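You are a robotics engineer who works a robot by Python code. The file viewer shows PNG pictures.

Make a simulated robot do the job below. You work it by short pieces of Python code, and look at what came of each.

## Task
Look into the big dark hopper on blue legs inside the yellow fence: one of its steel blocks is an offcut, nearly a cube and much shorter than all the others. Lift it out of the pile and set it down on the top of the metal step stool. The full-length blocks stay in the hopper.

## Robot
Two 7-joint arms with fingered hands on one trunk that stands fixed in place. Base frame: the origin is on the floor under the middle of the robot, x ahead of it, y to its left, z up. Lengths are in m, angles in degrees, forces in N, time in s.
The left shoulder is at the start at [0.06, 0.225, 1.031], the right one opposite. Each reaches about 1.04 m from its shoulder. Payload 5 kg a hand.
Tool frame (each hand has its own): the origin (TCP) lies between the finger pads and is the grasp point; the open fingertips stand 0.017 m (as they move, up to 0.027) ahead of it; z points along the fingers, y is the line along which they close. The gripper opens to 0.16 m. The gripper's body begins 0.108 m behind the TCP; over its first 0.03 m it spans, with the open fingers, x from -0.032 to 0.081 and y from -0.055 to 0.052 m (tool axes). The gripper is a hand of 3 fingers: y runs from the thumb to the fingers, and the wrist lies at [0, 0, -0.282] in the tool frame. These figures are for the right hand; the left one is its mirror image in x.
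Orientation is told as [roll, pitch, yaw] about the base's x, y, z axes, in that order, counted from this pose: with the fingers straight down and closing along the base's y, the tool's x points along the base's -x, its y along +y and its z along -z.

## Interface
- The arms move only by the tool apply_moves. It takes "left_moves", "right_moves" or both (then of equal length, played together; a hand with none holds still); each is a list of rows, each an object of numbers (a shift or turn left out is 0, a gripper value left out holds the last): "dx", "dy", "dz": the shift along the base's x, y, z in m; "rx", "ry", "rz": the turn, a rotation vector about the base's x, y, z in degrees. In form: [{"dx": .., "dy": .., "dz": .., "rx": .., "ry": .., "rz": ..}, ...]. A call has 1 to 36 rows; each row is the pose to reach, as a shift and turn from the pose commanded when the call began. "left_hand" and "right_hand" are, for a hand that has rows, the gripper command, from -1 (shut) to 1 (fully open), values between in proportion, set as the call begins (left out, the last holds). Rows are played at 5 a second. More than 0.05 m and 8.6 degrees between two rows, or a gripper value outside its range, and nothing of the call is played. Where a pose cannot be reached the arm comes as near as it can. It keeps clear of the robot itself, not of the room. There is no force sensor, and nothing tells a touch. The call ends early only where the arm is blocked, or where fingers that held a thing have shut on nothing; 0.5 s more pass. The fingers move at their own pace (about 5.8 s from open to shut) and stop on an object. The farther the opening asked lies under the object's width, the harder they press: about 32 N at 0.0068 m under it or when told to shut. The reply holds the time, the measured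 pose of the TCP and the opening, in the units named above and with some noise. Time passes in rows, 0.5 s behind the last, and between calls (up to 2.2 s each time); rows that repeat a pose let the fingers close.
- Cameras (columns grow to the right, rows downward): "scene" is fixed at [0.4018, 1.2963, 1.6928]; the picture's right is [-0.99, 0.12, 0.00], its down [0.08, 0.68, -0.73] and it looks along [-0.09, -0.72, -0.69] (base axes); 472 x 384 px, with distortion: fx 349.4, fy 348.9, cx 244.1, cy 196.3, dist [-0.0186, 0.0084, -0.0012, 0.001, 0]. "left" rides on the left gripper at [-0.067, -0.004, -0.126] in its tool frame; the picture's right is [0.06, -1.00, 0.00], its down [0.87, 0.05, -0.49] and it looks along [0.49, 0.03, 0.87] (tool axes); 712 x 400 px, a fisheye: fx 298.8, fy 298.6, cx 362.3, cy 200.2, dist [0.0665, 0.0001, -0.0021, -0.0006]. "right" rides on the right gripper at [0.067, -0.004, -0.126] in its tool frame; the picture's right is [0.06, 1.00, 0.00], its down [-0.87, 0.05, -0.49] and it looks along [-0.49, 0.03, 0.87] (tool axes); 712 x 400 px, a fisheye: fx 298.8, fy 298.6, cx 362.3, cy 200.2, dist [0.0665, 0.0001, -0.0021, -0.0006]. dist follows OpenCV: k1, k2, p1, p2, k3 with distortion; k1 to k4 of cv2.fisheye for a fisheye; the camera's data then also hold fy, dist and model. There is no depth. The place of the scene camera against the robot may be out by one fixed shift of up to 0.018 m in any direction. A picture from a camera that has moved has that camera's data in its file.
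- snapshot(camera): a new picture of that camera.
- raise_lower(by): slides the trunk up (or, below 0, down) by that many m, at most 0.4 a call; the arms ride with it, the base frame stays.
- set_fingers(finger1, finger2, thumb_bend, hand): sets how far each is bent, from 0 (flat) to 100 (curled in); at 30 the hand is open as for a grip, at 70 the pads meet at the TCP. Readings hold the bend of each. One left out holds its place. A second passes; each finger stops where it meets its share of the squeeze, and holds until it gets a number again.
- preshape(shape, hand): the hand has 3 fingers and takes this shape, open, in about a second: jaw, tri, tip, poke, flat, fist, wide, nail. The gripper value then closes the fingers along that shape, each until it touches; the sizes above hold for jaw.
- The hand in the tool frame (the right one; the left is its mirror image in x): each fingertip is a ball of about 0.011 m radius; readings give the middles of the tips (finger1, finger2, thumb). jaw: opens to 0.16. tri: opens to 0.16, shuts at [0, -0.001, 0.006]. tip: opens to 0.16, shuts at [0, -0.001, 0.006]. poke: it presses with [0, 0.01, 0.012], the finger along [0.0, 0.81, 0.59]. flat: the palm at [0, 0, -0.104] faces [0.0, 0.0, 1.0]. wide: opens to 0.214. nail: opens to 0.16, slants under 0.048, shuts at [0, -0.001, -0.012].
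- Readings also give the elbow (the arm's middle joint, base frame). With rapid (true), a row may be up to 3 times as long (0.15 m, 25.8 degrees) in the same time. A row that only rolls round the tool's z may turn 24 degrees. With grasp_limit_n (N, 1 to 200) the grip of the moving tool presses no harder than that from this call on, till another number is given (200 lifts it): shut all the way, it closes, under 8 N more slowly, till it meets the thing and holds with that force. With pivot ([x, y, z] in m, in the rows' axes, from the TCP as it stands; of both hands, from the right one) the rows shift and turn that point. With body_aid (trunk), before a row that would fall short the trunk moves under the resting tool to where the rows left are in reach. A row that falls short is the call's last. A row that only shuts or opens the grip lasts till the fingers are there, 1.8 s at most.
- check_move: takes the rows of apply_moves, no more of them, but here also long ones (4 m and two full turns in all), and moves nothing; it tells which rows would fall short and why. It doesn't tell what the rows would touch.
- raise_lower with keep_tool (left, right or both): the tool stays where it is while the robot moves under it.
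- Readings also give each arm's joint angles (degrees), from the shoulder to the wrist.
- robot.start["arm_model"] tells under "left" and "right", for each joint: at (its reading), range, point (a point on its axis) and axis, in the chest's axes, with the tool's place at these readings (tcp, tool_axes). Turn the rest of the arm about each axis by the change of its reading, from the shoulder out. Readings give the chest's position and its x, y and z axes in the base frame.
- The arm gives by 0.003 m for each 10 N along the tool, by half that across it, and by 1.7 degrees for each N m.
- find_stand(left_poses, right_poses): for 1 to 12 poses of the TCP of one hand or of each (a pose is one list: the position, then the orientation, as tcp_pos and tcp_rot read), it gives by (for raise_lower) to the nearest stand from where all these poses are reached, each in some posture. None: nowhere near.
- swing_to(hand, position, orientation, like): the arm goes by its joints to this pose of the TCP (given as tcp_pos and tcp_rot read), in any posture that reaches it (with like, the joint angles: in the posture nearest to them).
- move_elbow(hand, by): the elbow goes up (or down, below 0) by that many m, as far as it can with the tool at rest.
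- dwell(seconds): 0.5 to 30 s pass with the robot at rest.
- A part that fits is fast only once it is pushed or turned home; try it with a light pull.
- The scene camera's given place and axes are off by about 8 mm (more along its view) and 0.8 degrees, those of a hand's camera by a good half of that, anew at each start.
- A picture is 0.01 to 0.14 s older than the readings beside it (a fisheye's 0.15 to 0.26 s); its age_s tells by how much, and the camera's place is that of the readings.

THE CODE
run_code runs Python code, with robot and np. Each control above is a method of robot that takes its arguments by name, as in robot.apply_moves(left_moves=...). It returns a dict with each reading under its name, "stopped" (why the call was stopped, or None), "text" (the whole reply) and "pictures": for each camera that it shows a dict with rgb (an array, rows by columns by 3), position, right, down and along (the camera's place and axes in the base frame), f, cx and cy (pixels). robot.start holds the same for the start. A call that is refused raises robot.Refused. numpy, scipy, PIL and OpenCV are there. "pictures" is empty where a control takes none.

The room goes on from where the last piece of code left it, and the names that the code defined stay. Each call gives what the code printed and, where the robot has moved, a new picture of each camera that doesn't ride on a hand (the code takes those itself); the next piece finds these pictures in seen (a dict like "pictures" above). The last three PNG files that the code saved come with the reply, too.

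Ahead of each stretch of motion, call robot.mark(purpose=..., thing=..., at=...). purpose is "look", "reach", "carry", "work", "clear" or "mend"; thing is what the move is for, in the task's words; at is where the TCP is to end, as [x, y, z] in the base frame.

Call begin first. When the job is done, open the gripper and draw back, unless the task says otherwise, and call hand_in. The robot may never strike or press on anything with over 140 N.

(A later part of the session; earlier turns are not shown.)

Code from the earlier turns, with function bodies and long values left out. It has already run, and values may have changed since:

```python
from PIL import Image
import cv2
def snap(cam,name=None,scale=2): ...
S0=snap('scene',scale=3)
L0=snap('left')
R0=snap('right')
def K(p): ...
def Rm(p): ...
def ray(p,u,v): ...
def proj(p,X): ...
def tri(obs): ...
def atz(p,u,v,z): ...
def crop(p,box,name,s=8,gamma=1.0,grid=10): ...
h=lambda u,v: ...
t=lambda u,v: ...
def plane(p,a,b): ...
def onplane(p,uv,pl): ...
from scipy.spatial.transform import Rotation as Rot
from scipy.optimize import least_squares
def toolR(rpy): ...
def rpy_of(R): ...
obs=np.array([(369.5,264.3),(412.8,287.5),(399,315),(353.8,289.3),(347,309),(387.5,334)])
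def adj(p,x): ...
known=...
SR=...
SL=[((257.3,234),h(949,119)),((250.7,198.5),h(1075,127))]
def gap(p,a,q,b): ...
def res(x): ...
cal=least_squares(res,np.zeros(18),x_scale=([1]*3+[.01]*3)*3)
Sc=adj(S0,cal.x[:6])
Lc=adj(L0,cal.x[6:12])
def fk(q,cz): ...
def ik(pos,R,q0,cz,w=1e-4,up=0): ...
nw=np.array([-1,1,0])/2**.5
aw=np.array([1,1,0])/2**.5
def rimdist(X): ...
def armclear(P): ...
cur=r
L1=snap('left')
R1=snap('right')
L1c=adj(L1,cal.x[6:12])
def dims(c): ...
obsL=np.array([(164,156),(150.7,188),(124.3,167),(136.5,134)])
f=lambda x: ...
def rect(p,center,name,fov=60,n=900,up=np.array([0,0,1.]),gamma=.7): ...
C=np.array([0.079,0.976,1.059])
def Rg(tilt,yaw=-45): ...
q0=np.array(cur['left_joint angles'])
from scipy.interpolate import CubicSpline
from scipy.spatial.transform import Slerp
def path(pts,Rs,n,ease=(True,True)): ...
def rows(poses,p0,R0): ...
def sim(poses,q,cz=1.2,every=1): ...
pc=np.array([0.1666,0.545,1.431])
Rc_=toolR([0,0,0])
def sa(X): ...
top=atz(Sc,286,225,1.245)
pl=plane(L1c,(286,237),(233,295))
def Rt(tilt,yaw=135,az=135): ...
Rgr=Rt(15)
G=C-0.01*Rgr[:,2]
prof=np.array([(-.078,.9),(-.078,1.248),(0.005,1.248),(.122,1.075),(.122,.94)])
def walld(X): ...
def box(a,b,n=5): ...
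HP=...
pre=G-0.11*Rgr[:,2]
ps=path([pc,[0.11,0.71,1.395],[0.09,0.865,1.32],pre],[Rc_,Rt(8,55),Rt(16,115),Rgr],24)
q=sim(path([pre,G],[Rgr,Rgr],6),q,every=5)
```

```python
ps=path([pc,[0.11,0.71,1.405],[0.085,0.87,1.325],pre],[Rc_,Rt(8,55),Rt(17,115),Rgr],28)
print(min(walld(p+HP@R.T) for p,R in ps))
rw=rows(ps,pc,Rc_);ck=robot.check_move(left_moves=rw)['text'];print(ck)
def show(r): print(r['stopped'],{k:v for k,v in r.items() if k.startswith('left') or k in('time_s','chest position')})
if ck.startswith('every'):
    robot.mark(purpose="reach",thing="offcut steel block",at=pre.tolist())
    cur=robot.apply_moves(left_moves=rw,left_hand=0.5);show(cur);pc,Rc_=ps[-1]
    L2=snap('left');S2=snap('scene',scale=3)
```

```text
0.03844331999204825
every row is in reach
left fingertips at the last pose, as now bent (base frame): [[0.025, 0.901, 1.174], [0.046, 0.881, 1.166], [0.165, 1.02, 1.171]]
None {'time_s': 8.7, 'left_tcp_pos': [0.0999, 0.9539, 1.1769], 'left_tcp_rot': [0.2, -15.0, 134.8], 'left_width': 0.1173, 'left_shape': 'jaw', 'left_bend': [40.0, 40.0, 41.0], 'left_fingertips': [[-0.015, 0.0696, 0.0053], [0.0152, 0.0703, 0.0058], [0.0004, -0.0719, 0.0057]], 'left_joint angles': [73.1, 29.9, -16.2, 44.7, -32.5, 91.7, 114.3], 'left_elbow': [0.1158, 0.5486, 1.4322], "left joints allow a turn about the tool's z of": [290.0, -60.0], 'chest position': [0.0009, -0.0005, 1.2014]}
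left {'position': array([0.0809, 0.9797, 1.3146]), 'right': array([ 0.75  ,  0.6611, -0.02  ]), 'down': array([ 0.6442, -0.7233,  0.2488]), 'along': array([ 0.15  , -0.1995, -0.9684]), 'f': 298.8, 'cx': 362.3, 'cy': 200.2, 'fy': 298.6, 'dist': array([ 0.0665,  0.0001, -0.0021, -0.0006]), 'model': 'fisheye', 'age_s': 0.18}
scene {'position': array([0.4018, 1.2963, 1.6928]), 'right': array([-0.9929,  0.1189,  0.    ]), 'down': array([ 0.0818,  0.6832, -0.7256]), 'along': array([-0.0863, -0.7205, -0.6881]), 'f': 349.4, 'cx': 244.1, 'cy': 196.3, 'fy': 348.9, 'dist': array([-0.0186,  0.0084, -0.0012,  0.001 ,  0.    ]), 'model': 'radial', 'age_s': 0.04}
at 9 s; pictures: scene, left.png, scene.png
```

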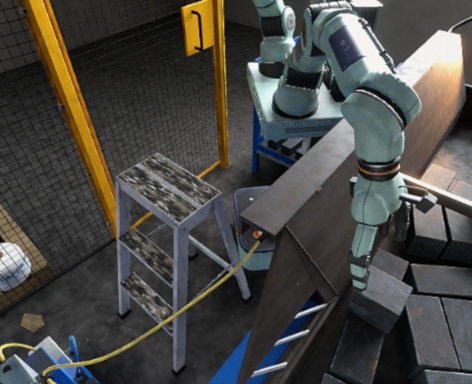

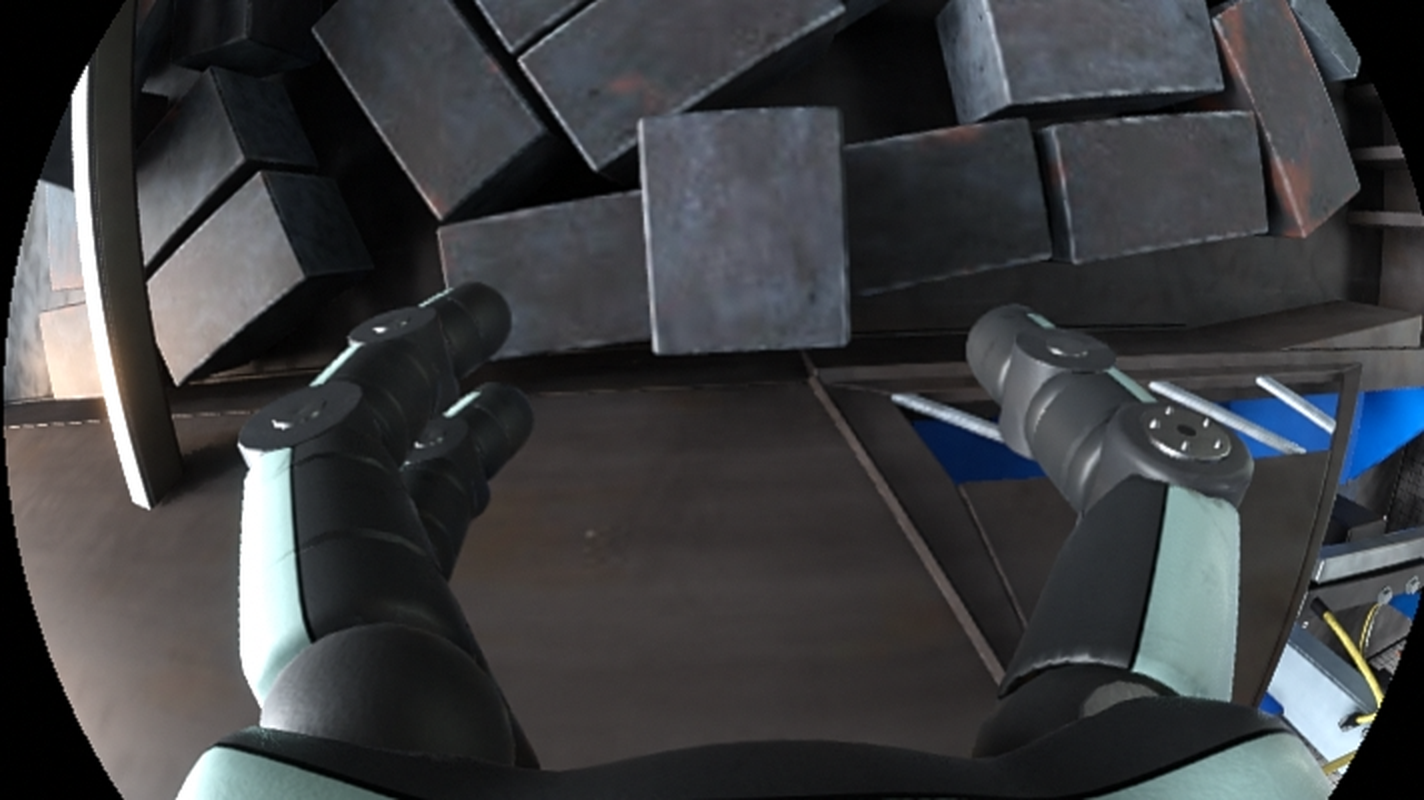

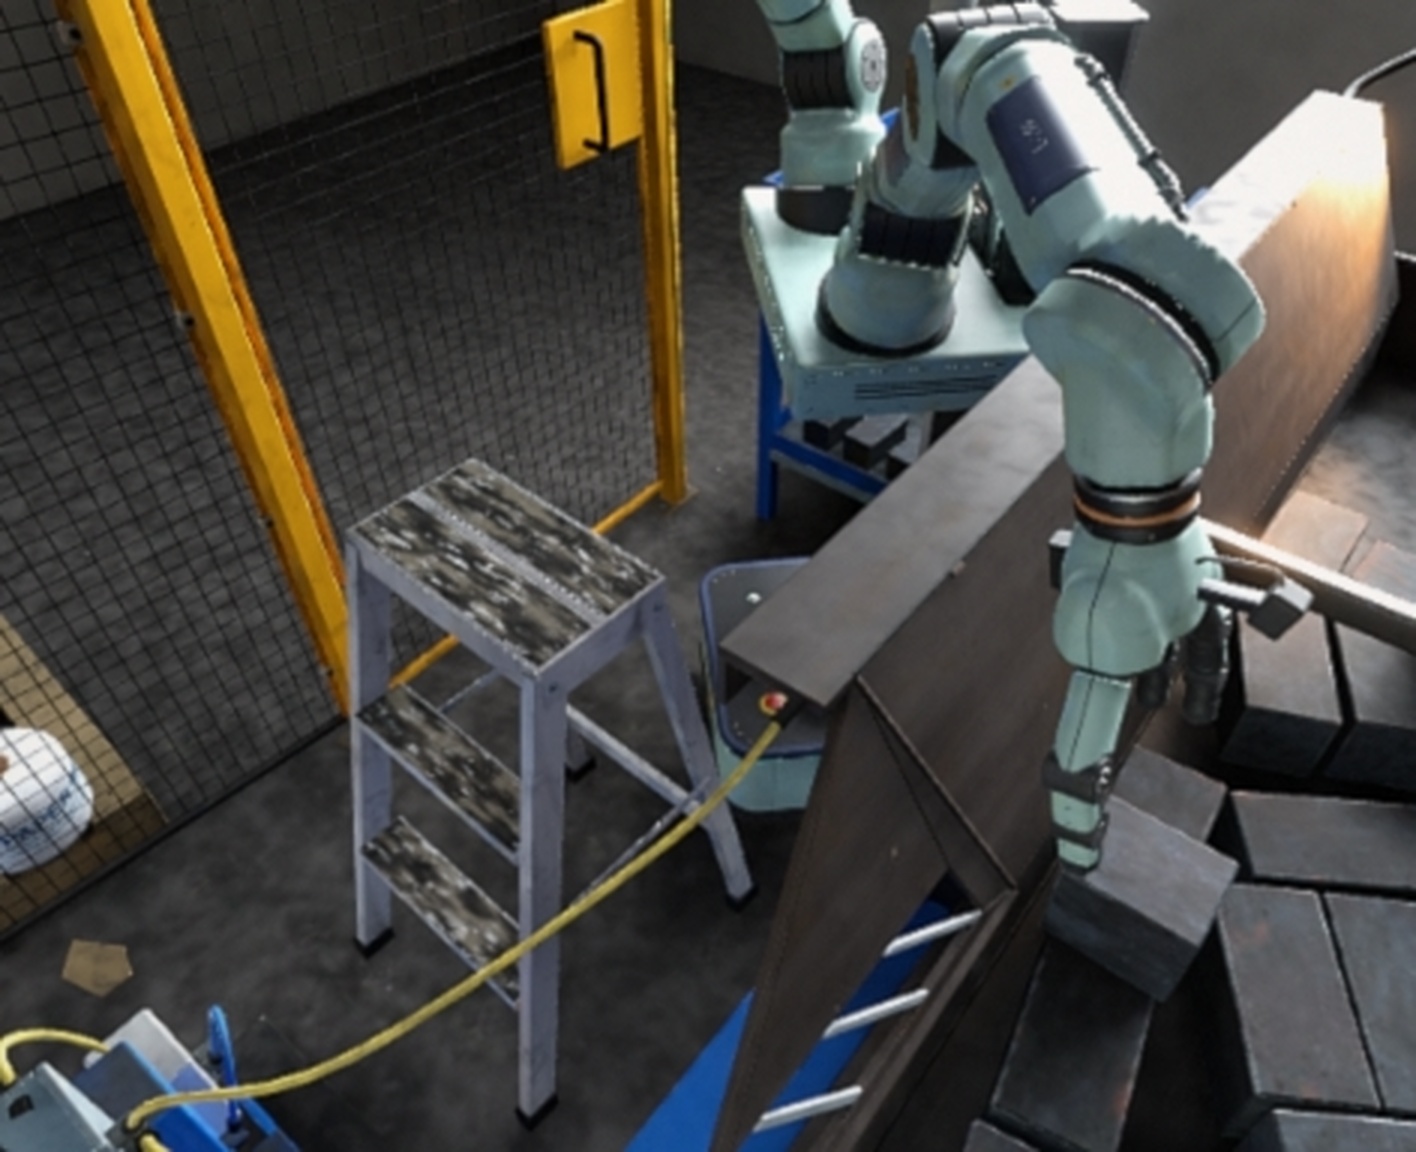

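```python
L2c=adj(L2,cal.x[6:12])
o2=[h(654,355),h(638,117),h(840,106),h(851,346)]
cs=[]
for i in range(4):
    X,e=tri([(Sc,*obs[i]),(L1c,*obsL[i]),(L2c,*o2[i])]);print(X,e,tri([(L1c,*obsL[i]),(L2c,*o2[i])]),tri([(Sc,*obs[i]),(L2c,*o2[i])]));cs.append(X)
for z in [1.087,1.092,1.097]:
    c=np.array([atz(L2c,*q,z) for q in o2]);e=c[1]-c[0]+c[2]-c[3];print(c.mean(0).round(4),dims(c),np.degrees(np.arctan2(e[1],e[0])))
print('knee',sa(tri([(Sc,338,295.5),(L2c,*h(812,375))])[0]))
print('under',tri([(Sc,409,262),(L2c,*h(439,226))]),tri([(Sc,404,293),(L2c,*h(597,171))]),tri([(Sc,440,296.5),(L2c,*h(518,58))]))
print('bar',sa(tri([(Sc,395.5,175),(L2c,*h(150,508))])[0]))
```

```text
[0.0844 0.9229 1.0947] [0.006, 0.0041, 0.0062] (array([0.0843, 0.9271, 1.0847]), [0.0004, 0.0004]) (array([0.086 , 0.9295, 1.1095]), [0.0039, 0.0039])
[0.0221 0.9852 1.096 ] [0.0056, 0.0052, 0.0069] (array([0.0185, 0.993 , 1.0807]), [0.0002, 0.0002]) (array([0.0286, 0.9904, 1.1152]), [0.0012, 0.0012])
[0.0739 1.0356 1.0973] [0.0046, 0.0062, 0.0069] (array([0.0722, 1.0478, 1.0782]), [0.0012, 0.0012]) (array([0.0757, 1.038 , 1.1101]), [0.0016, 0.0016])
[0.136  0.9742 1.0948] [0.0053, 0.0048, 0.0069] (array([0.1376, 0.9802, 1.0832]), [0.0021, 0.0021]) (array([0.1359, 0.9784, 1.1068]), [0.0034, 0.0034])
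[0.079  0.9867 1.087 ] [0.091 0.075 0.092 0.077] 134.82455069362354
[0.0791 0.9866 1.092 ] [0.089 0.074 0.09  0.075] 134.8245506936236
[0.0791 0.9864 1.097 ] [0.087 0.072 0.088 0.073] 134.82455069362354
knee [0.115 0.78  1.048]
under (array([-0.0247,  0.9026,  1.0652]), [0.0019, 0.0019]) (array([0.0122, 0.9648, 1.0498]), [0.0007, 0.0007]) (array([-0.0528,  0.9825,  1.0528]), [0.0021, 0.0021])
bar [0.064 0.359 1.066]
at 9 s; pictures: none, as the robot has not moved
```

```python
def tips(r): return np.array(r['left_tcp_pos'])+np.array(r['left_fingertips'])@toolR(r['left_tcp_rot']).T
def overlay(p,T,name,s=3):
    a=(255*(np.asarray(p['rgb'])/255.)**.6).astype(np.uint8);a=np.ascontiguousarray(cv2.resize(a,None,fx=s,fy=s,interpolation=cv2.INTER_CUBIC))
    for X in T:
        z=X-p['position'];z/=np.linalg.norm(z);x=np.cross(z,[1,0,0]);x/=np.linalg.norm(x);y=np.cross(z,x)
        for th in np.linspace(0,2*np.pi,40):
            u=(proj(p,X+.011*(np.cos(th)*x+np.sin(th)*y))[0]+.5)*s;cv2.circle(a,(int(u[0]),int(u[1])),1,(255,255,0),-1)
    Image.fromarray(a[100*s:260*s,150*s:600*s]).save(name)
r2=cur
overlay(L2c,tips(r2),'a.png');overlay(Lc,tips(robot.start),'b.png')
print(proj(L2c,tips(r2)),proj(Lc,tips(robot.start)),proj(Sc,tips(r2)))
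crop(S2,(335,200,425,310),'c.png',10,0.55)
```

```text
[[222.00226347 168.47129274]
 [236.12445492 218.60434461]
 [502.27373334 179.92866924]] [[191.15631056 170.42929865]
 [206.33303361 217.79644982]
 [536.3681613  177.06882323]] [[400.94748422 236.99378695]
 [385.17312918 232.36550291]
 [361.38114314 285.15463826]]
at 9 s; pictures: a.png, b.png, c.png
```

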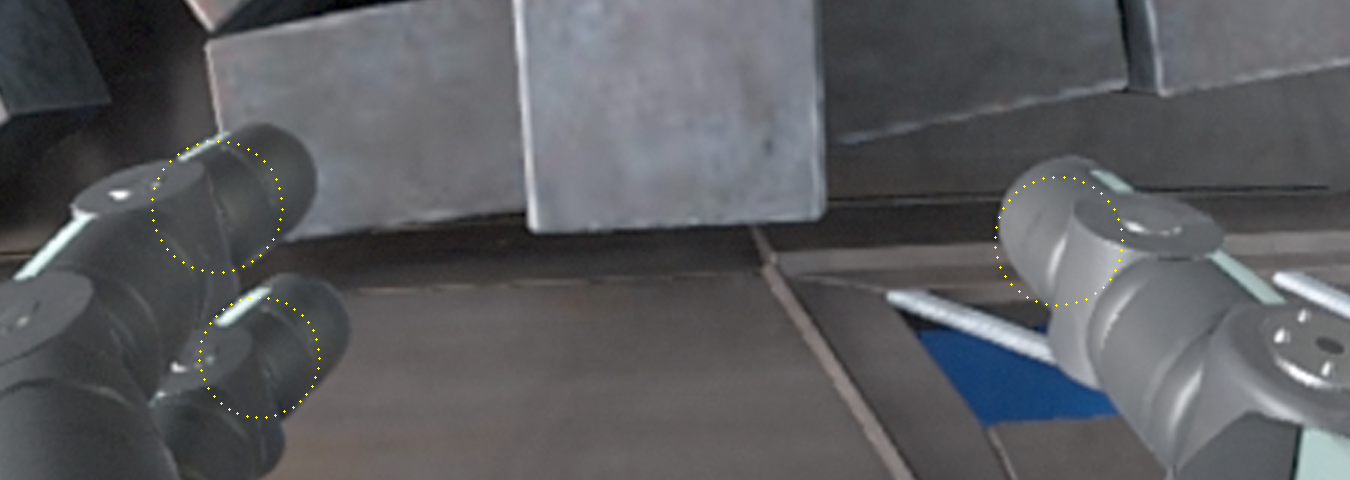

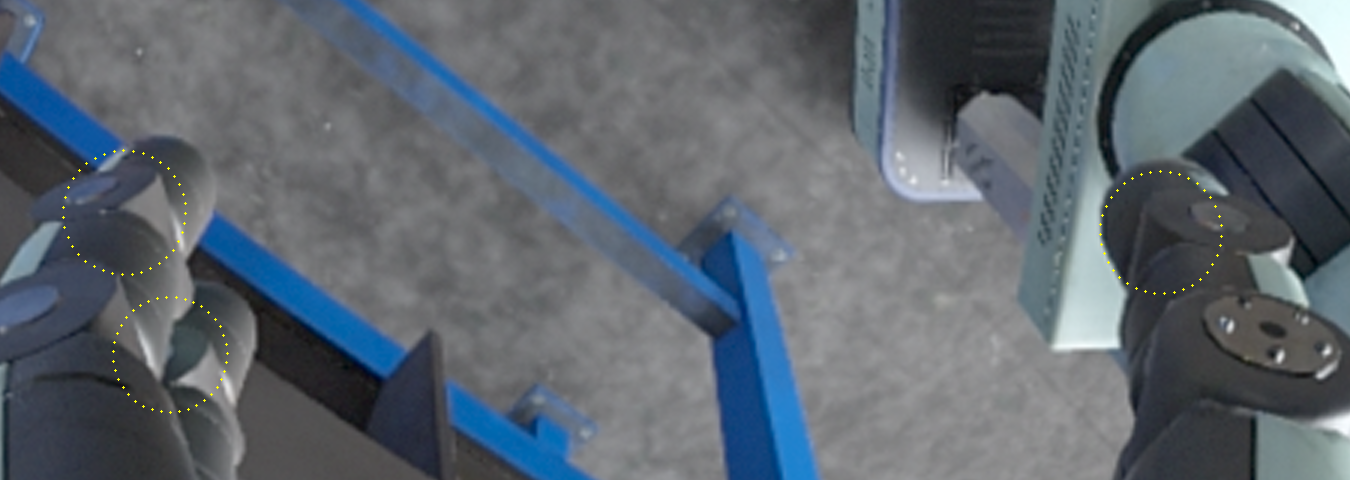

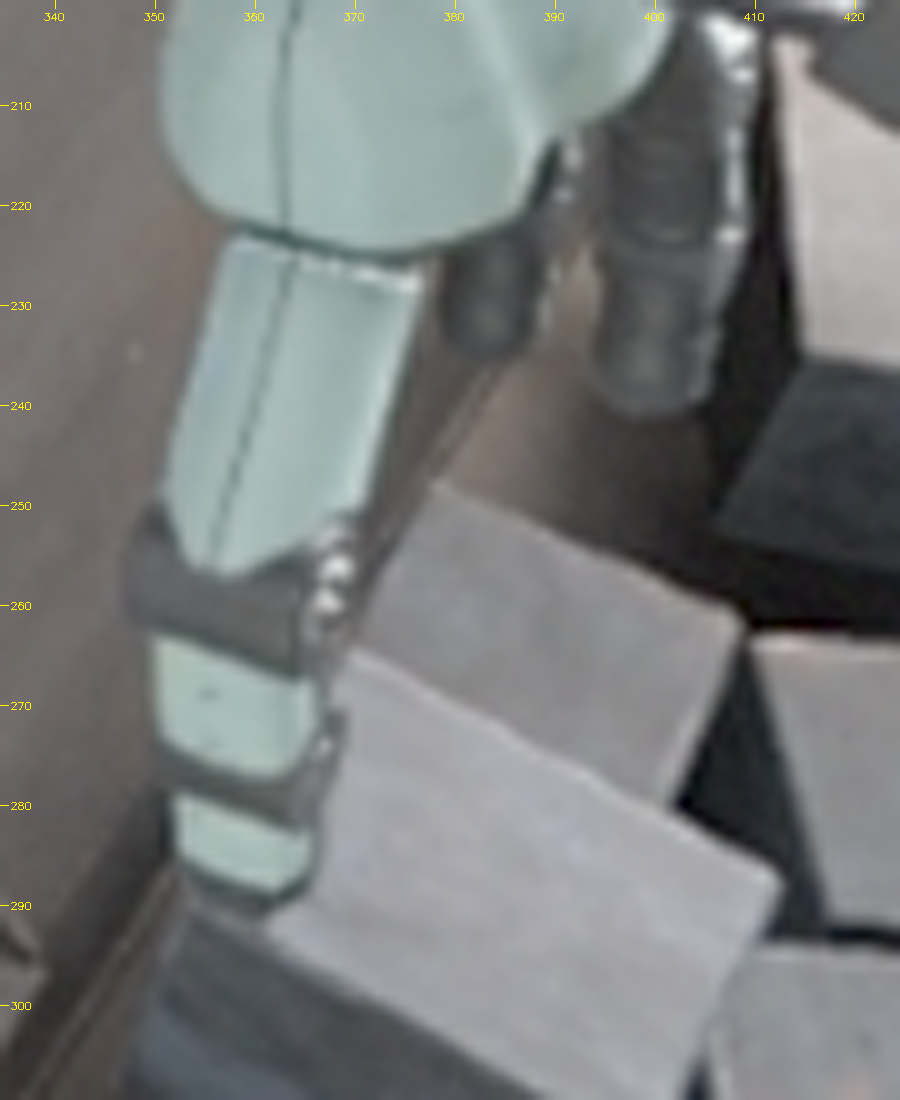

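```python
cams=dict(S=(S0,0),L0=(L0,1),L1=(L1,1),L2=(L2,1),R0=(R0,2),R1=(R1,2))
tracks=[{'S':obs[i],'L1':obsL[i],'L2':o2[i]} for i in range(4)]
for (a,b),c in zip(SR,[(785,209),(1022,37),(1092,175),(875,325),(801,408)]):tracks.append({'S':a,'R0':b,'R1':h(*c)})
tracks+=[{'S':SL[0][0],'L0':SL[0][1],'L1':h(921,114)},{'S':SL[1][0],'L0':SL[1][1],'L1':h(1036,119)},
 {'S':t(826,705),'L1':h(116,116)},{'S':t(721,645),'L1':h(148,17)},{'S':(319,189),'L1':h(247,236)},
 {'S':(409,262),'L2':h(439,226)},{'S':(440,296.5),'L2':h(518,58)},{'L1':(106.5,160),'L2':h(975,-50),'skip':1},{'L1':(110,134),'L2':h(1007,105)},{'L1':(68,107),'L2':h(1225,88)},{'L1':(104,125),'L2':h(1056,126)},{'L1':(64,100),'L2':h(1254,111)}]
tracks=[k for k in tracks if 'skip' not in k]
kn=[('S',X,uv,1.) for X,uv in known]+[('S',X,uv,1.) for X,uv in zip(tips(r2),[(399.5,236),(383.7,230.8),(358.8,285)])]
kn+=[('L2',X,uv,3.) for X,uv in zip(tips(r2),proj(L2c,tips(r2))+[(11,-6),(10,-7.5),(1,-7)])]
kn+=[('L0',X,uv,3.) for X,uv in zip(tips(robot.start),proj(Lc,tips(robot.start))+[(10,-5),(9.5,-5),(0,-4)])]
names=list(cams)
def getc(x): return {n:adj(p,x[6*i:6*i+6]+x[18+6*j:24+6*j]) for j,(n,(p,i)) in enumerate(cams.items())}
N0=18+6*len(cams)
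def res2(x):
    c=getc(x);P=x[N0:].reshape(-1,3);r=[]
    for X,tk in zip(P,tracks):
        for n,uv in tk.items():r+=list((proj(c[n],X)[0]-uv)/.7)
    for n,X,uv,sd in kn:r+=list((proj(c[n],X)[0]-uv)/sd)
    r.append(P[8,2]/.003)
    r+=list(x[:18]/np.array([.6]*3+[.01]*3+([.35]*3+[.003]*3)*2))
    r+=list(x[18:N0]/np.array(([.1]*3+[.0005]*3)*len(cams)))
    return np.array(r)
x0=np.r_[cal.x,np.zeros(N0-18)];c=getc(x0)
x0=np.r_[x0,np.ravel([tri([(c[n],*uv) for n,uv in tk.items()])[0] for tk in tracks])]
ba=least_squares(res2,x0,x_scale='jac');print(ba.x[:18].round(4).tolist(),np.abs(ba.fun).max(),ba.cost)
PP=ba.x[N0:].reshape(-1,3);print(PP.round(4));print(PP[:4].mean(0),dims(PP[:4]),PP[4:8].mean(0))
```

```text
[-0.3886, 0.2631, -0.0287, 0.0135, 0.0054, -0.0047, -0.1931, -0.0879, -0.3572, -0.0035, 0.0039, -0.0048, -0.2455, 0.1551, 0.1381, -0.0003, 0.0009, -0.0025] 2.0981206786710316 22.057259979267243
[[ 8.2800e-02  9.2490e-01  1.1016e+00]
 [ 2.0700e-02  9.8710e-01  1.1016e+00]
 [ 7.2100e-02  1.0382e+00  1.1020e+00]
 [ 1.3490e-01  9.7650e-01  1.1012e+00]
 [ 5.9600e-01  1.4050e-01  8.4850e-01]
 [ 3.5880e-01  3.9990e-01  8.4450e-01]
 [ 5.0380e-01  5.3270e-01  8.4280e-01]
 [ 7.3910e-01  2.7330e-01  8.4520e-01]
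 [ 1.3566e+00  3.5200e-01 -5.0000e-04]
 [ 1.7130e-01  1.4620e-01  2.8750e-01]
 [ 1.7140e-01 -1.1490e-01  2.9330e-01]
 [ 2.9300e-01  9.4650e-01  1.2518e+00]
 [ 3.4480e-01  8.9500e-01  1.2516e+00]
 [ 1.9070e-01  8.4860e-01  1.2527e+00]
 [-4.3000e-02  8.8700e-01  1.0355e+00]
 [-6.7000e-02  9.7670e-01  1.0315e+00]
 [ 1.2870e-01  1.1223e+00  1.0286e+00]
 [ 2.1670e-01  1.2470e+00  1.0242e+00]
 [ 1.5410e-01  1.1344e+00  1.0293e+00]
 [ 2.3700e-01  1.2492e+00  1.0311e+00]]
[0.07761372 0.98166403 1.10160481] [0.088 0.072 0.088 0.073] [0.54943667 0.33661042 0.84525487]
at 9 s; pictures: none, as the robot has not moved
```

```python
C=np.array([0.0777,0.9817,1.0653]);G=C-0.004*Rgr[:,2]
print(walld(G+HP@Rgr.T))
ps=path([pc,G],[Rgr,Rgr],7)
sim(ps[-1:],np.array(cur['left_joint angles']))
robot.mark(purpose="reach",thing="offcut steel block",at=G.tolist())
cur=robot.apply_moves(left_moves=rows(ps,pc,Rc_));show(cur);pc,Rc_=ps[-1]
if cur['stopped'] is None and np.linalg.norm(np.array(cur['left_tcp_pos'])-G)<0.005:
    cur=robot.apply_moves(left_moves=[{}],left_hand=-1);show(cur)
L3=snap('left');S3=snap('scene',scale=3)
```

```text
0.028484001331623487
0 [0.078 0.981 1.069] s 0.181 [ 77.  37. -14.  48. -27.  78. 119.] 0.0 [0.11  0.578 1.389] [0.14, 0.113, 0.128]
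None {'time_s': 10.5, 'left_tcp_pos': [0.0767, 0.9817, 1.0706], 'left_tcp_rot': [0.2, -15.0, 134.8], 'left_width': 0.1173, 'left_shape': 'jaw', 'left_bend': [40.0, 40.0, 41.0], 'left_fingertips': [[-0.015, 0.0696, 0.0053], [0.0152, 0.0703, 0.0058], [0.0004, -0.0719, 0.0057]], 'left_joint angles': [76.8, 37.2, -15.4, 47.3, -25.6, 78.7, 118.2], 'left_elbow': [0.1105, 0.5766, 1.3877], "left joints allow a turn about the tool's z of": [300.0, -60.0], 'chest position': [0.0009, -0.0003, 1.2014]}
None {'time_s': 13.7, 'left_tcp_pos': [0.0766, 0.9817, 1.0703], 'left_tcp_rot': [0.3, -15.0, 134.8], 'left_width': 0.0678, 'left_shape': 'jaw', 'left_bend': [53.0, 53.0, 52.0], 'left_fingertips': [[-0.0145, 0.0443, 0.0058], [0.0152, 0.044, 0.0061], [0.0002, -0.047, 0.0049]], 'left_joint angles': [76.8, 37.3, -15.5, 47.3, -25.6, 78.7, 118.3], 'left_elbow': [0.1105, 0.5766, 1.3877], "left joints allow a turn about the tool's z of": [300.0, -60.0], 'chest position': [0.0009, -0.0003, 1.2014]}
left {'position': array([0.0596, 1.0079, 1.2087]), 'right': array([ 0.7502,  0.661 , -0.0208]), 'down': array([ 0.6438, -0.7229,  0.2509]), 'along': array([ 0.1507, -0.2016, -0.9678]), 'f': 298.8, 'cx': 362.3, 'cy': 200.2, 'fy': 298.6, 'dist': array([ 0.0665,  0.0001, -0.0021, -0.0006]), 'model': 'fisheye', 'age_s': 0.194}
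scene {'position': array([0.4018, 1.2963, 1.6928]), 'right': array([-0.9929,  0.1189,  0.    ]), 'down': array([ 0.0818,  0.6832, -0.7256]), 'along': array([-0.0863, -0.7205, -0.6881]), 'f': 349.4, 'cx': 244.1, 'cy': 196.3, 'fy': 348.9, 'dist': array([-0.0186,  0.0084, -0.0012,  0.001 ,  0.    ]), 'model': 'radial', 'age_s': 0.021}
at 14 s; pictures: scene, left.png, scene.png
```

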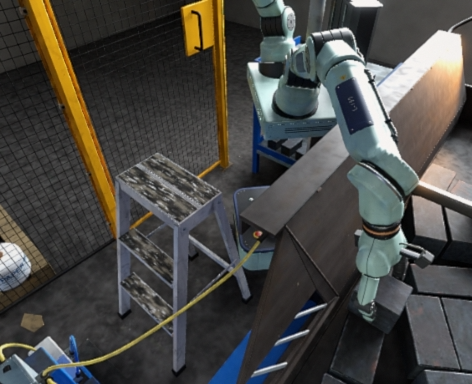

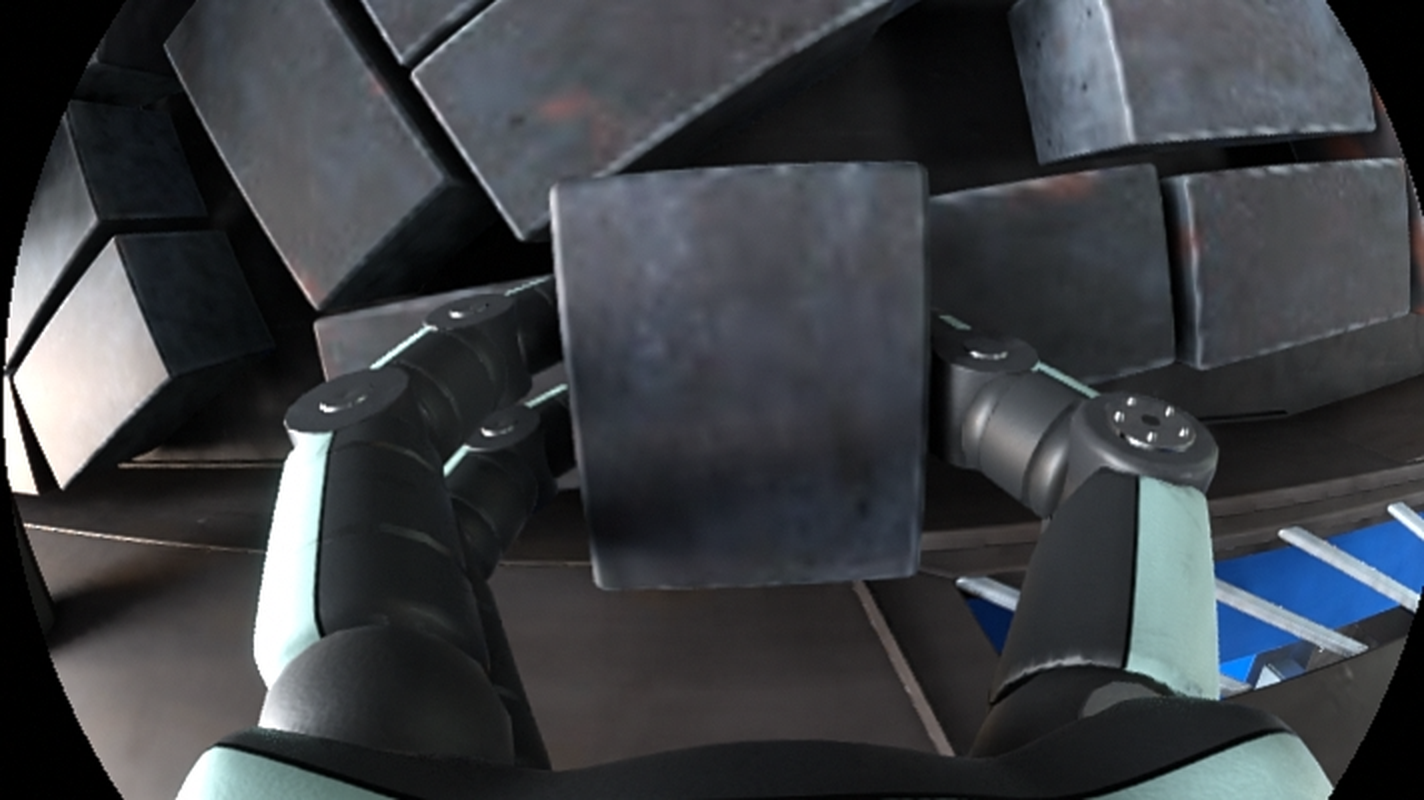

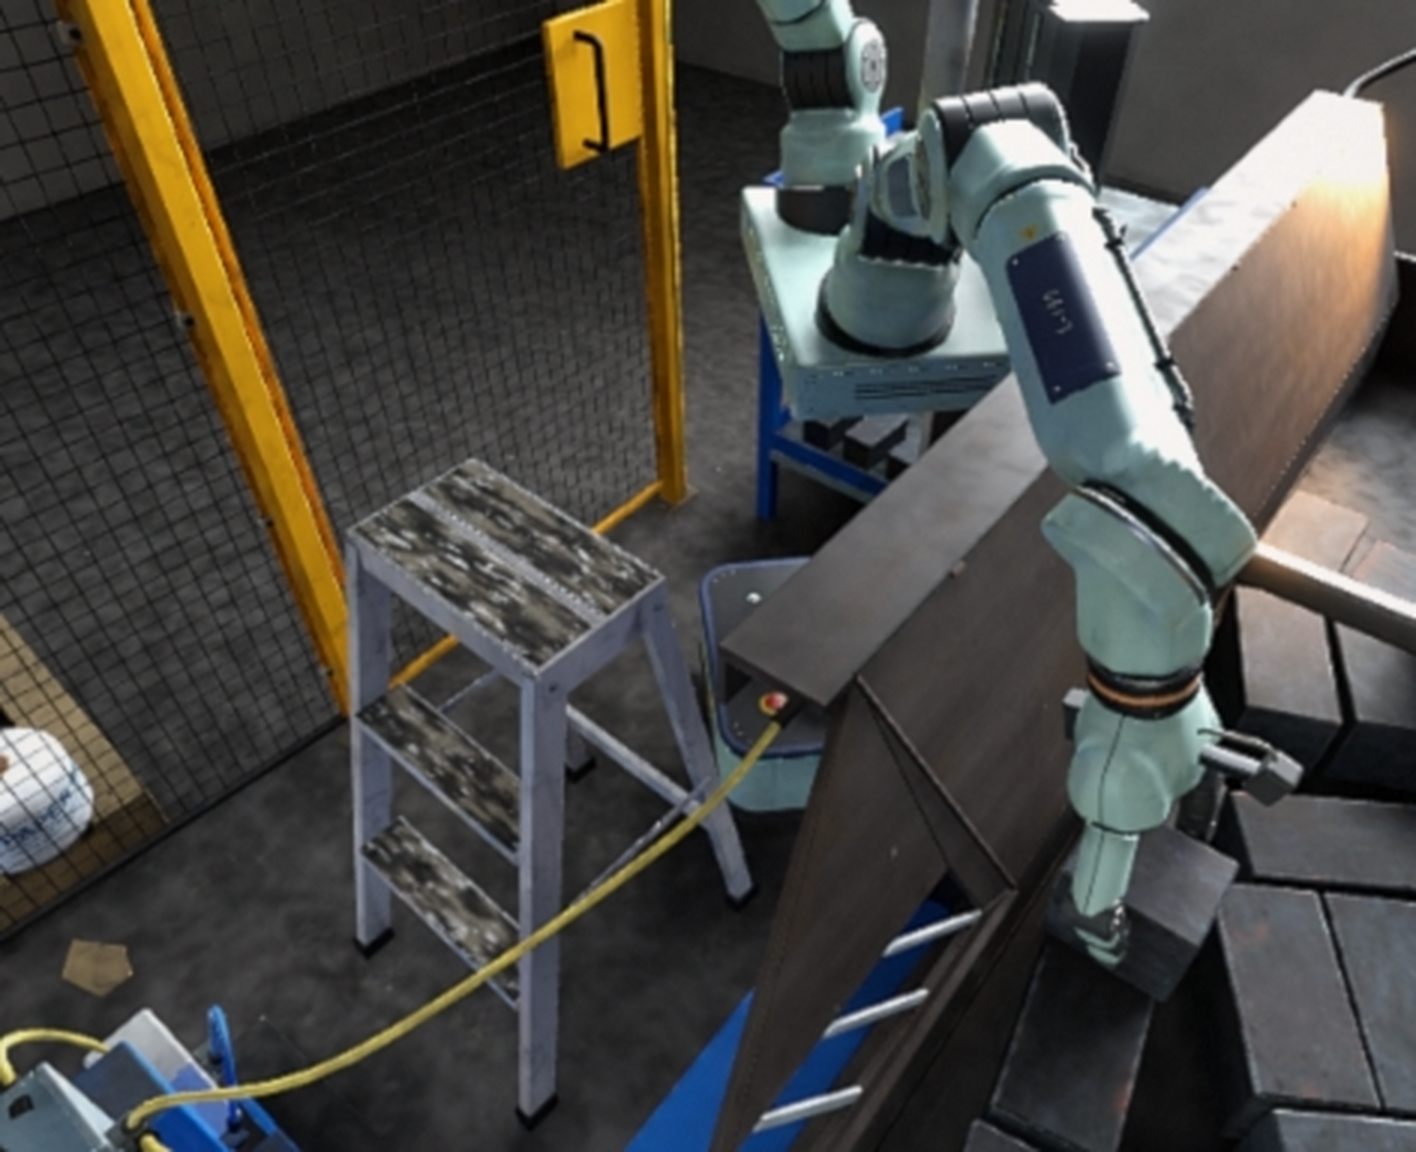

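```python
r3=cur
up=G+[0.001,-0.003,0.05]
ps=path([pc,up],[Rgr,Rgr],7)
robot.mark(purpose="carry",thing="offcut steel block",at=up.tolist())
cur=robot.apply_moves(left_moves=rows(ps,pc,Rc_));show(cur);pc,Rc_=ps[-1]
L4=snap('left');S4=snap('scene',scale=3)
```

```text
stopped in row 7 (left hand): the held thing left the tool; the commanded pose is now the measured one {'time_s': 16.3, 'left_tcp_pos': [0.0799, 0.9771, 1.1241], 'left_tcp_rot': [0.2, -15.0, 134.8], 'left_width': 0.0038, 'left_shape': 'jaw', 'left_bend': [69.0, 69.0, 69.0], 'left_fingertips': [[-0.0154, 0.0123, 0.0067], [0.0149, 0.0143, 0.0066], [0.0, -0.0137, 0.005]], 'left_joint angles': [76.1, 35.4, -17.0, 42.5, -27.7, 87.1, 114.0], 'left_elbow': [0.1111, 0.5737, 1.4002], "left joints allow a turn about the tool's z of": [290.0, -60.0], 'chest position': [0.0009, -0.0007, 1.2013]}
left {'position': array([0.0611, 1.0047, 1.2622]), 'right': array([ 0.7493,  0.6619, -0.0206]), 'down': array([ 0.6446, -0.7221,  0.2512]), 'along': array([ 0.1514, -0.2015, -0.9677]), 'f': 298.8, 'cx': 362.3, 'cy': 200.2, 'fy': 298.6, 'dist': array([ 0.0665,  0.0001, -0.0021, -0.0006]), 'model': 'fisheye', 'age_s': 0.174}
scene {'position': array([0.4018, 1.2963, 1.6928]), 'right': array([-0.9929,  0.1189,  0.    ]), 'down': array([ 0.0818,  0.6832, -0.7256]), 'along': array([-0.0863, -0.7205, -0.6881]), 'f': 349.4, 'cx': 244.1, 'cy': 196.3, 'fy': 348.9, 'dist': array([-0.0186,  0.0084, -0.0012,  0.001 ,  0.    ]), 'model': 'radial', 'age_s': 0.034}
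at 16 s; pictures: scene, left.png, scene.png
```

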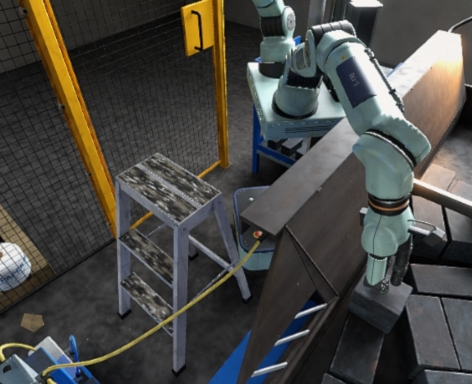

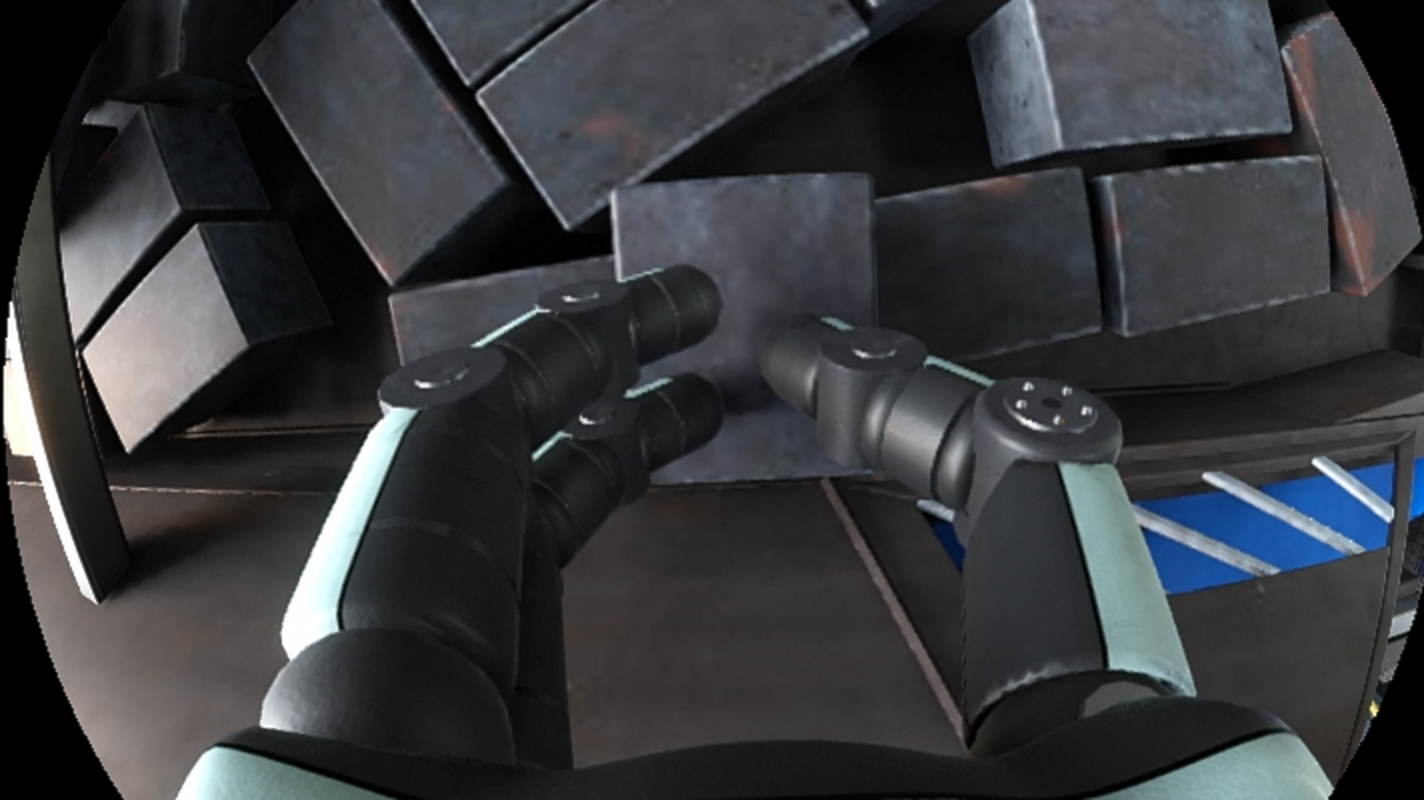

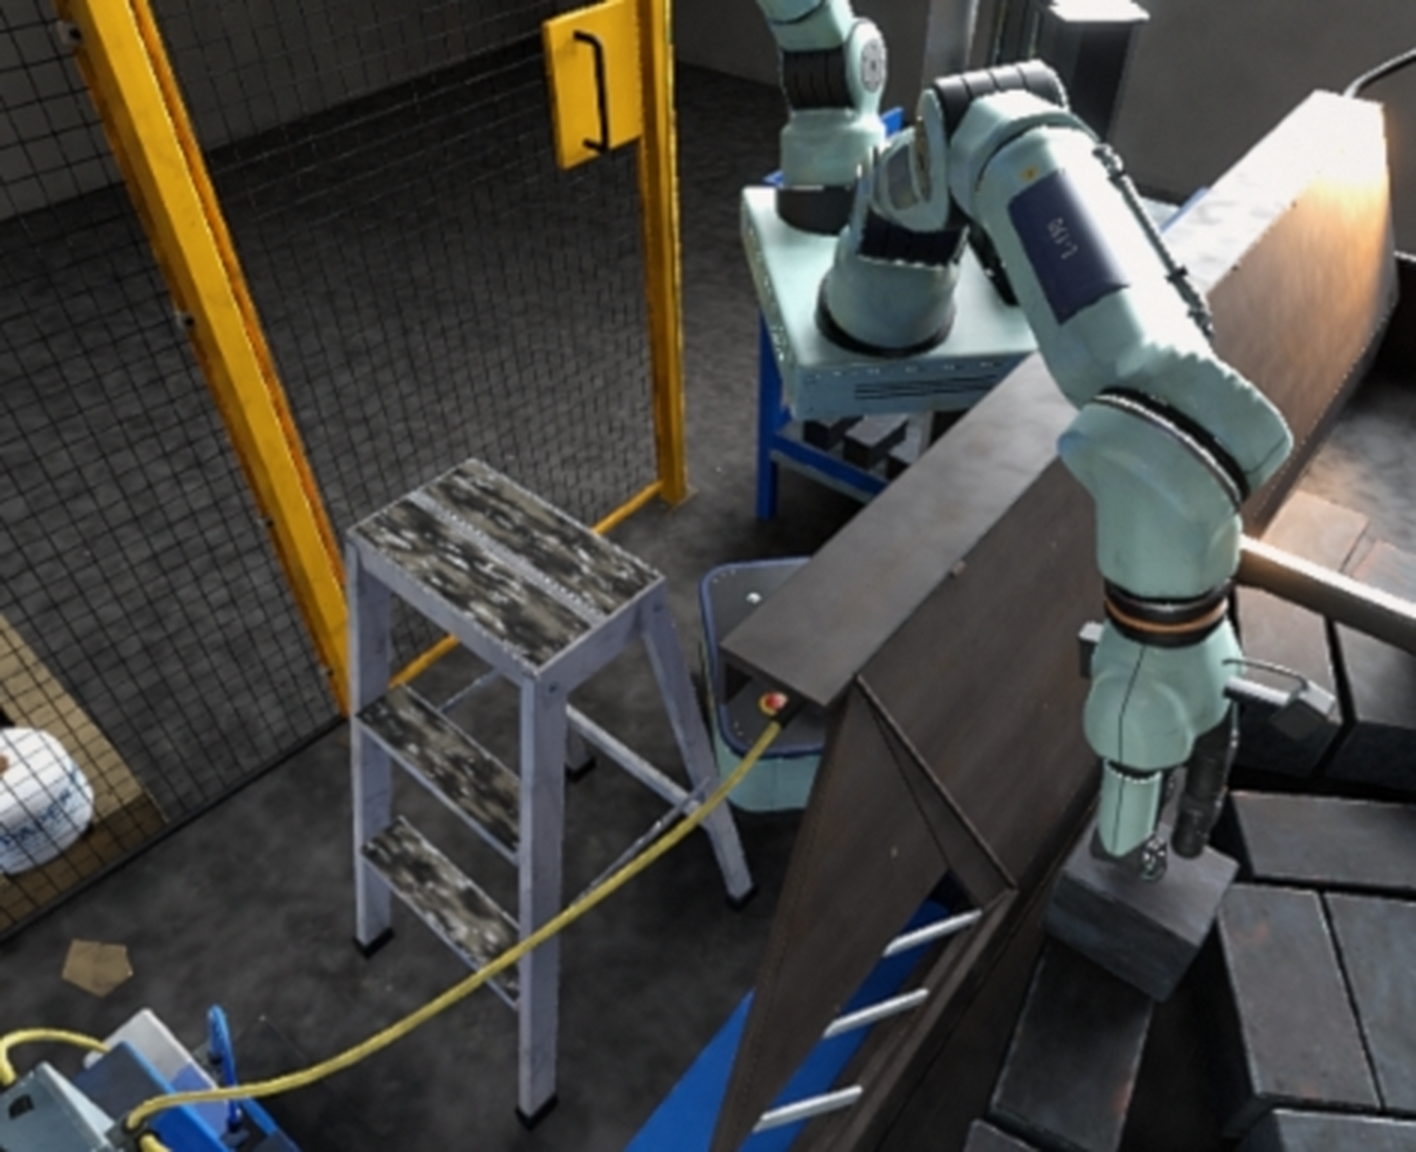

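```python
r4=cur
aL=lambda p:adj(p,ba.x[6:12]);aS=lambda p:adj(p,ba.x[:6])
for p,c in [(L2,[(654,355),(638,117),(840,106),(851,346)]),(L3,[(594,588),(549,184),(926,162),(920,574)]),(L4,[(611,187),(871,172)])]:
    print(np.array([atz(aL(p),*h(*q),1.1016) for q in c]).round(4).tolist())
print([tri([(aL(L2),*h(*a)),(aL(L3),*h(*b))]) for a,b in zip([(654,355),(638,117),(840,106),(851,346)],[(594,588),(549,184),(926,162),(920,574)])])
def intool(p,r,uv,x):
    R=toolR(r['left_tcp_rot']);o=np.array(r['left_tcp_pos']);X=onplane(aL(p),h(*uv),(o+x*R[:,0],R[:,0]));return ((X-o)@R).round(4).tolist()
for p,r,f,th in [(L0,robot.start,[(316,405),(366,325)],[(1148,425),(1113,345)]),(L2,r2,[(300,412),(392,325)],[(1186,430),(1065,348)]),(L3,r3,[(346,400),(470,312)],[(1152,418),(988,352)]),(L4,r4,[(440,378),(582,297)],[(1052,402),(872,349)])]:
    print([intool(p,r,q,-.028) for q in f],r['left_fingertips'][0],[intool(p,r,q,-.014) for q in th],r['left_fingertips'][2])
crop(S0,(330,240,430,350),'a.png',8,0.6);crop(S3,(330,240,430,350),'b.png',8,0.6);crop(S4,(330,240,430,350),'c.png',8,0.6)
print(r3['text']);print(r4['text'])
```

```text
[[0.0826, 0.9251, 1.1016], [0.0208, 0.9874, 1.1016], [0.0721, 1.0386, 1.1016], [0.1349, 0.9769, 1.1016]]
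[[0.0835, 0.9279, 1.1016], [0.0233, 0.9892, 1.1016], [0.0736, 1.0398, 1.1016], [0.1349, 0.9791, 1.1016]]
[[0.0225, 0.9897, 1.1016], [0.0729, 1.0405, 1.1016]]
[(array([0.0835, 0.9245, 1.0973]), [0.001, 0.001]), (array([0.0185, 0.9878, 1.0893]), [0.001, 0.001]), (array([0.0724, 1.0363, 1.1111]), [0.0004, 0.0004]), (array([0.136 , 0.9778, 1.0992]), [0.001, 0.001])]
[[-0.028, 0.0689, -0.0604], [-0.028, 0.0801, -0.0251]] [-0.015, 0.0909, 0.0061] [[-0.014, -0.0704, -0.0564], [-0.014, -0.0831, -0.0239]] [0.0, -0.0927, 0.0057]
[[-0.028, 0.0686, -0.0618], [-0.028, 0.0703, -0.0265]] [-0.015, 0.0696, 0.0053] [[-0.014, -0.077, -0.0579], [-0.014, -0.0697, -0.0242]] [0.0004, -0.0719, 0.0057]
[[-0.028, 0.0581, -0.0616], [-0.028, 0.0504, -0.0275]] [-0.0145, 0.0443, 0.0058] [[-0.014, -0.0725, -0.0562], [-0.014, -0.0516, -0.0283]] [0.0002, -0.047, 0.0049]
[[-0.028, 0.0464, -0.0513], [-0.028, 0.0299, -0.0176]] [-0.0154, 0.0123, 0.0067] [[-0.014, -0.0578, -0.0445], [-0.014, -0.0291, -0.0196]] [0.0, -0.0137, 0.005]
time_s: 13.7
left_tcp_pos: [0.0766, 0.9817, 1.0703]
left_tcp_rot: [0.3, -15.0, 134.8]
left_width: 0.0678
left_shape: jaw
left_bend: [53.0, 53.0, 52.0]
left_fingertips: [[-0.0145, 0.0443, 0.0058], [0.0152, 0.044, 0.0061], [0.0002, -0.047, 0.0049]]
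left_joint angles: [76.8, 37.3, -15.5, 47.3, -25.6, 78.7, 118.3]
left_elbow: [0.1105, 0.5766, 1.3877]
right_tcp_pos: [0.5288, 0.0631, 1.427]
right_tcp_rot: [0.0, -0.1, 0.0]
right_width: 0.1598
right_shape: jaw
right_bend: [30.0, 30.0, 30.0]
right_fingertips: [[0.0149, 0.0898, 0.0064], [-0.0144, 0.0903, 0.0064], [0.0, -0.0913, 0.0054]]
right_joint angles: [-48.0, 45.4, -15.8, 31.3, -73.6, 157.2, -124.4]
right_elbow: [0.278, -0.0996, 1.518]
left joints allow a turn about the tool's z of: [300.0, -60.0]
trunk travel left (down, up): [-0.589, 0.001]
chest position: [0.0009, -0.0003, 1.2014]
chest axes: [[1.0, 0.0, 0.0], [0.0, 1.0, -0.0003], [0.0, 0.0003, 1.0]]
time_s: 16.3
left_tcp_pos: [0.0799, 0.9771, 1.1241]
left_tcp_rot: [0.2, -15.0, 134.8]
left_width: 0.0038
left_shape: jaw
left_bend: [69.0, 69.0, 69.0]
left_fingertips: [[-0.0154, 0.0123, 0.0067], [0.0149, 0.0143, 0.0066], [0.0, -0.0137, 0.005]]
left_joint angles: [76.1, 35.4, -17.0, 42.5, -27.7, 87.1, 114.0]
left_elbow: [0.1111, 0.5737, 1.4002]
right_tcp_pos: [0.5288, 0.0627, 1.4265]
right_tcp_rot: [0.0, -0.1, 0.0]
right_width: 0.1598
right_shape: jaw
right_bend: [30.0, 30.0, 30.0]
right_fingertips: [[0.0149, 0.0898, 0.0064], [-0.0144, 0.0903, 0.0064], [0.0, -0.0913, 0.0054]]
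right_joint angles: [-48.0, 45.3, -15.7, 31.5, -73.3, 156.8, -124.0]
right_elbow: [0.2746, -0.1019, 1.5183]
left joints allow a turn about the tool's z of: [290.0, -60.0]
trunk travel left (down, up): [-0.589, 0.001]
chest position: [0.0009, -0.0007, 1.2013]
chest axes: [[1.0, 0.0002, 0.0], [-0.0002, 1.0, 0.0], [0.0, 0.0, 1.0]]
stopped in row 7 (left hand): the held thing left the tool; the commanded pose is now the measured one
at 16 s; pictures: a.png, b.png, c.png
```

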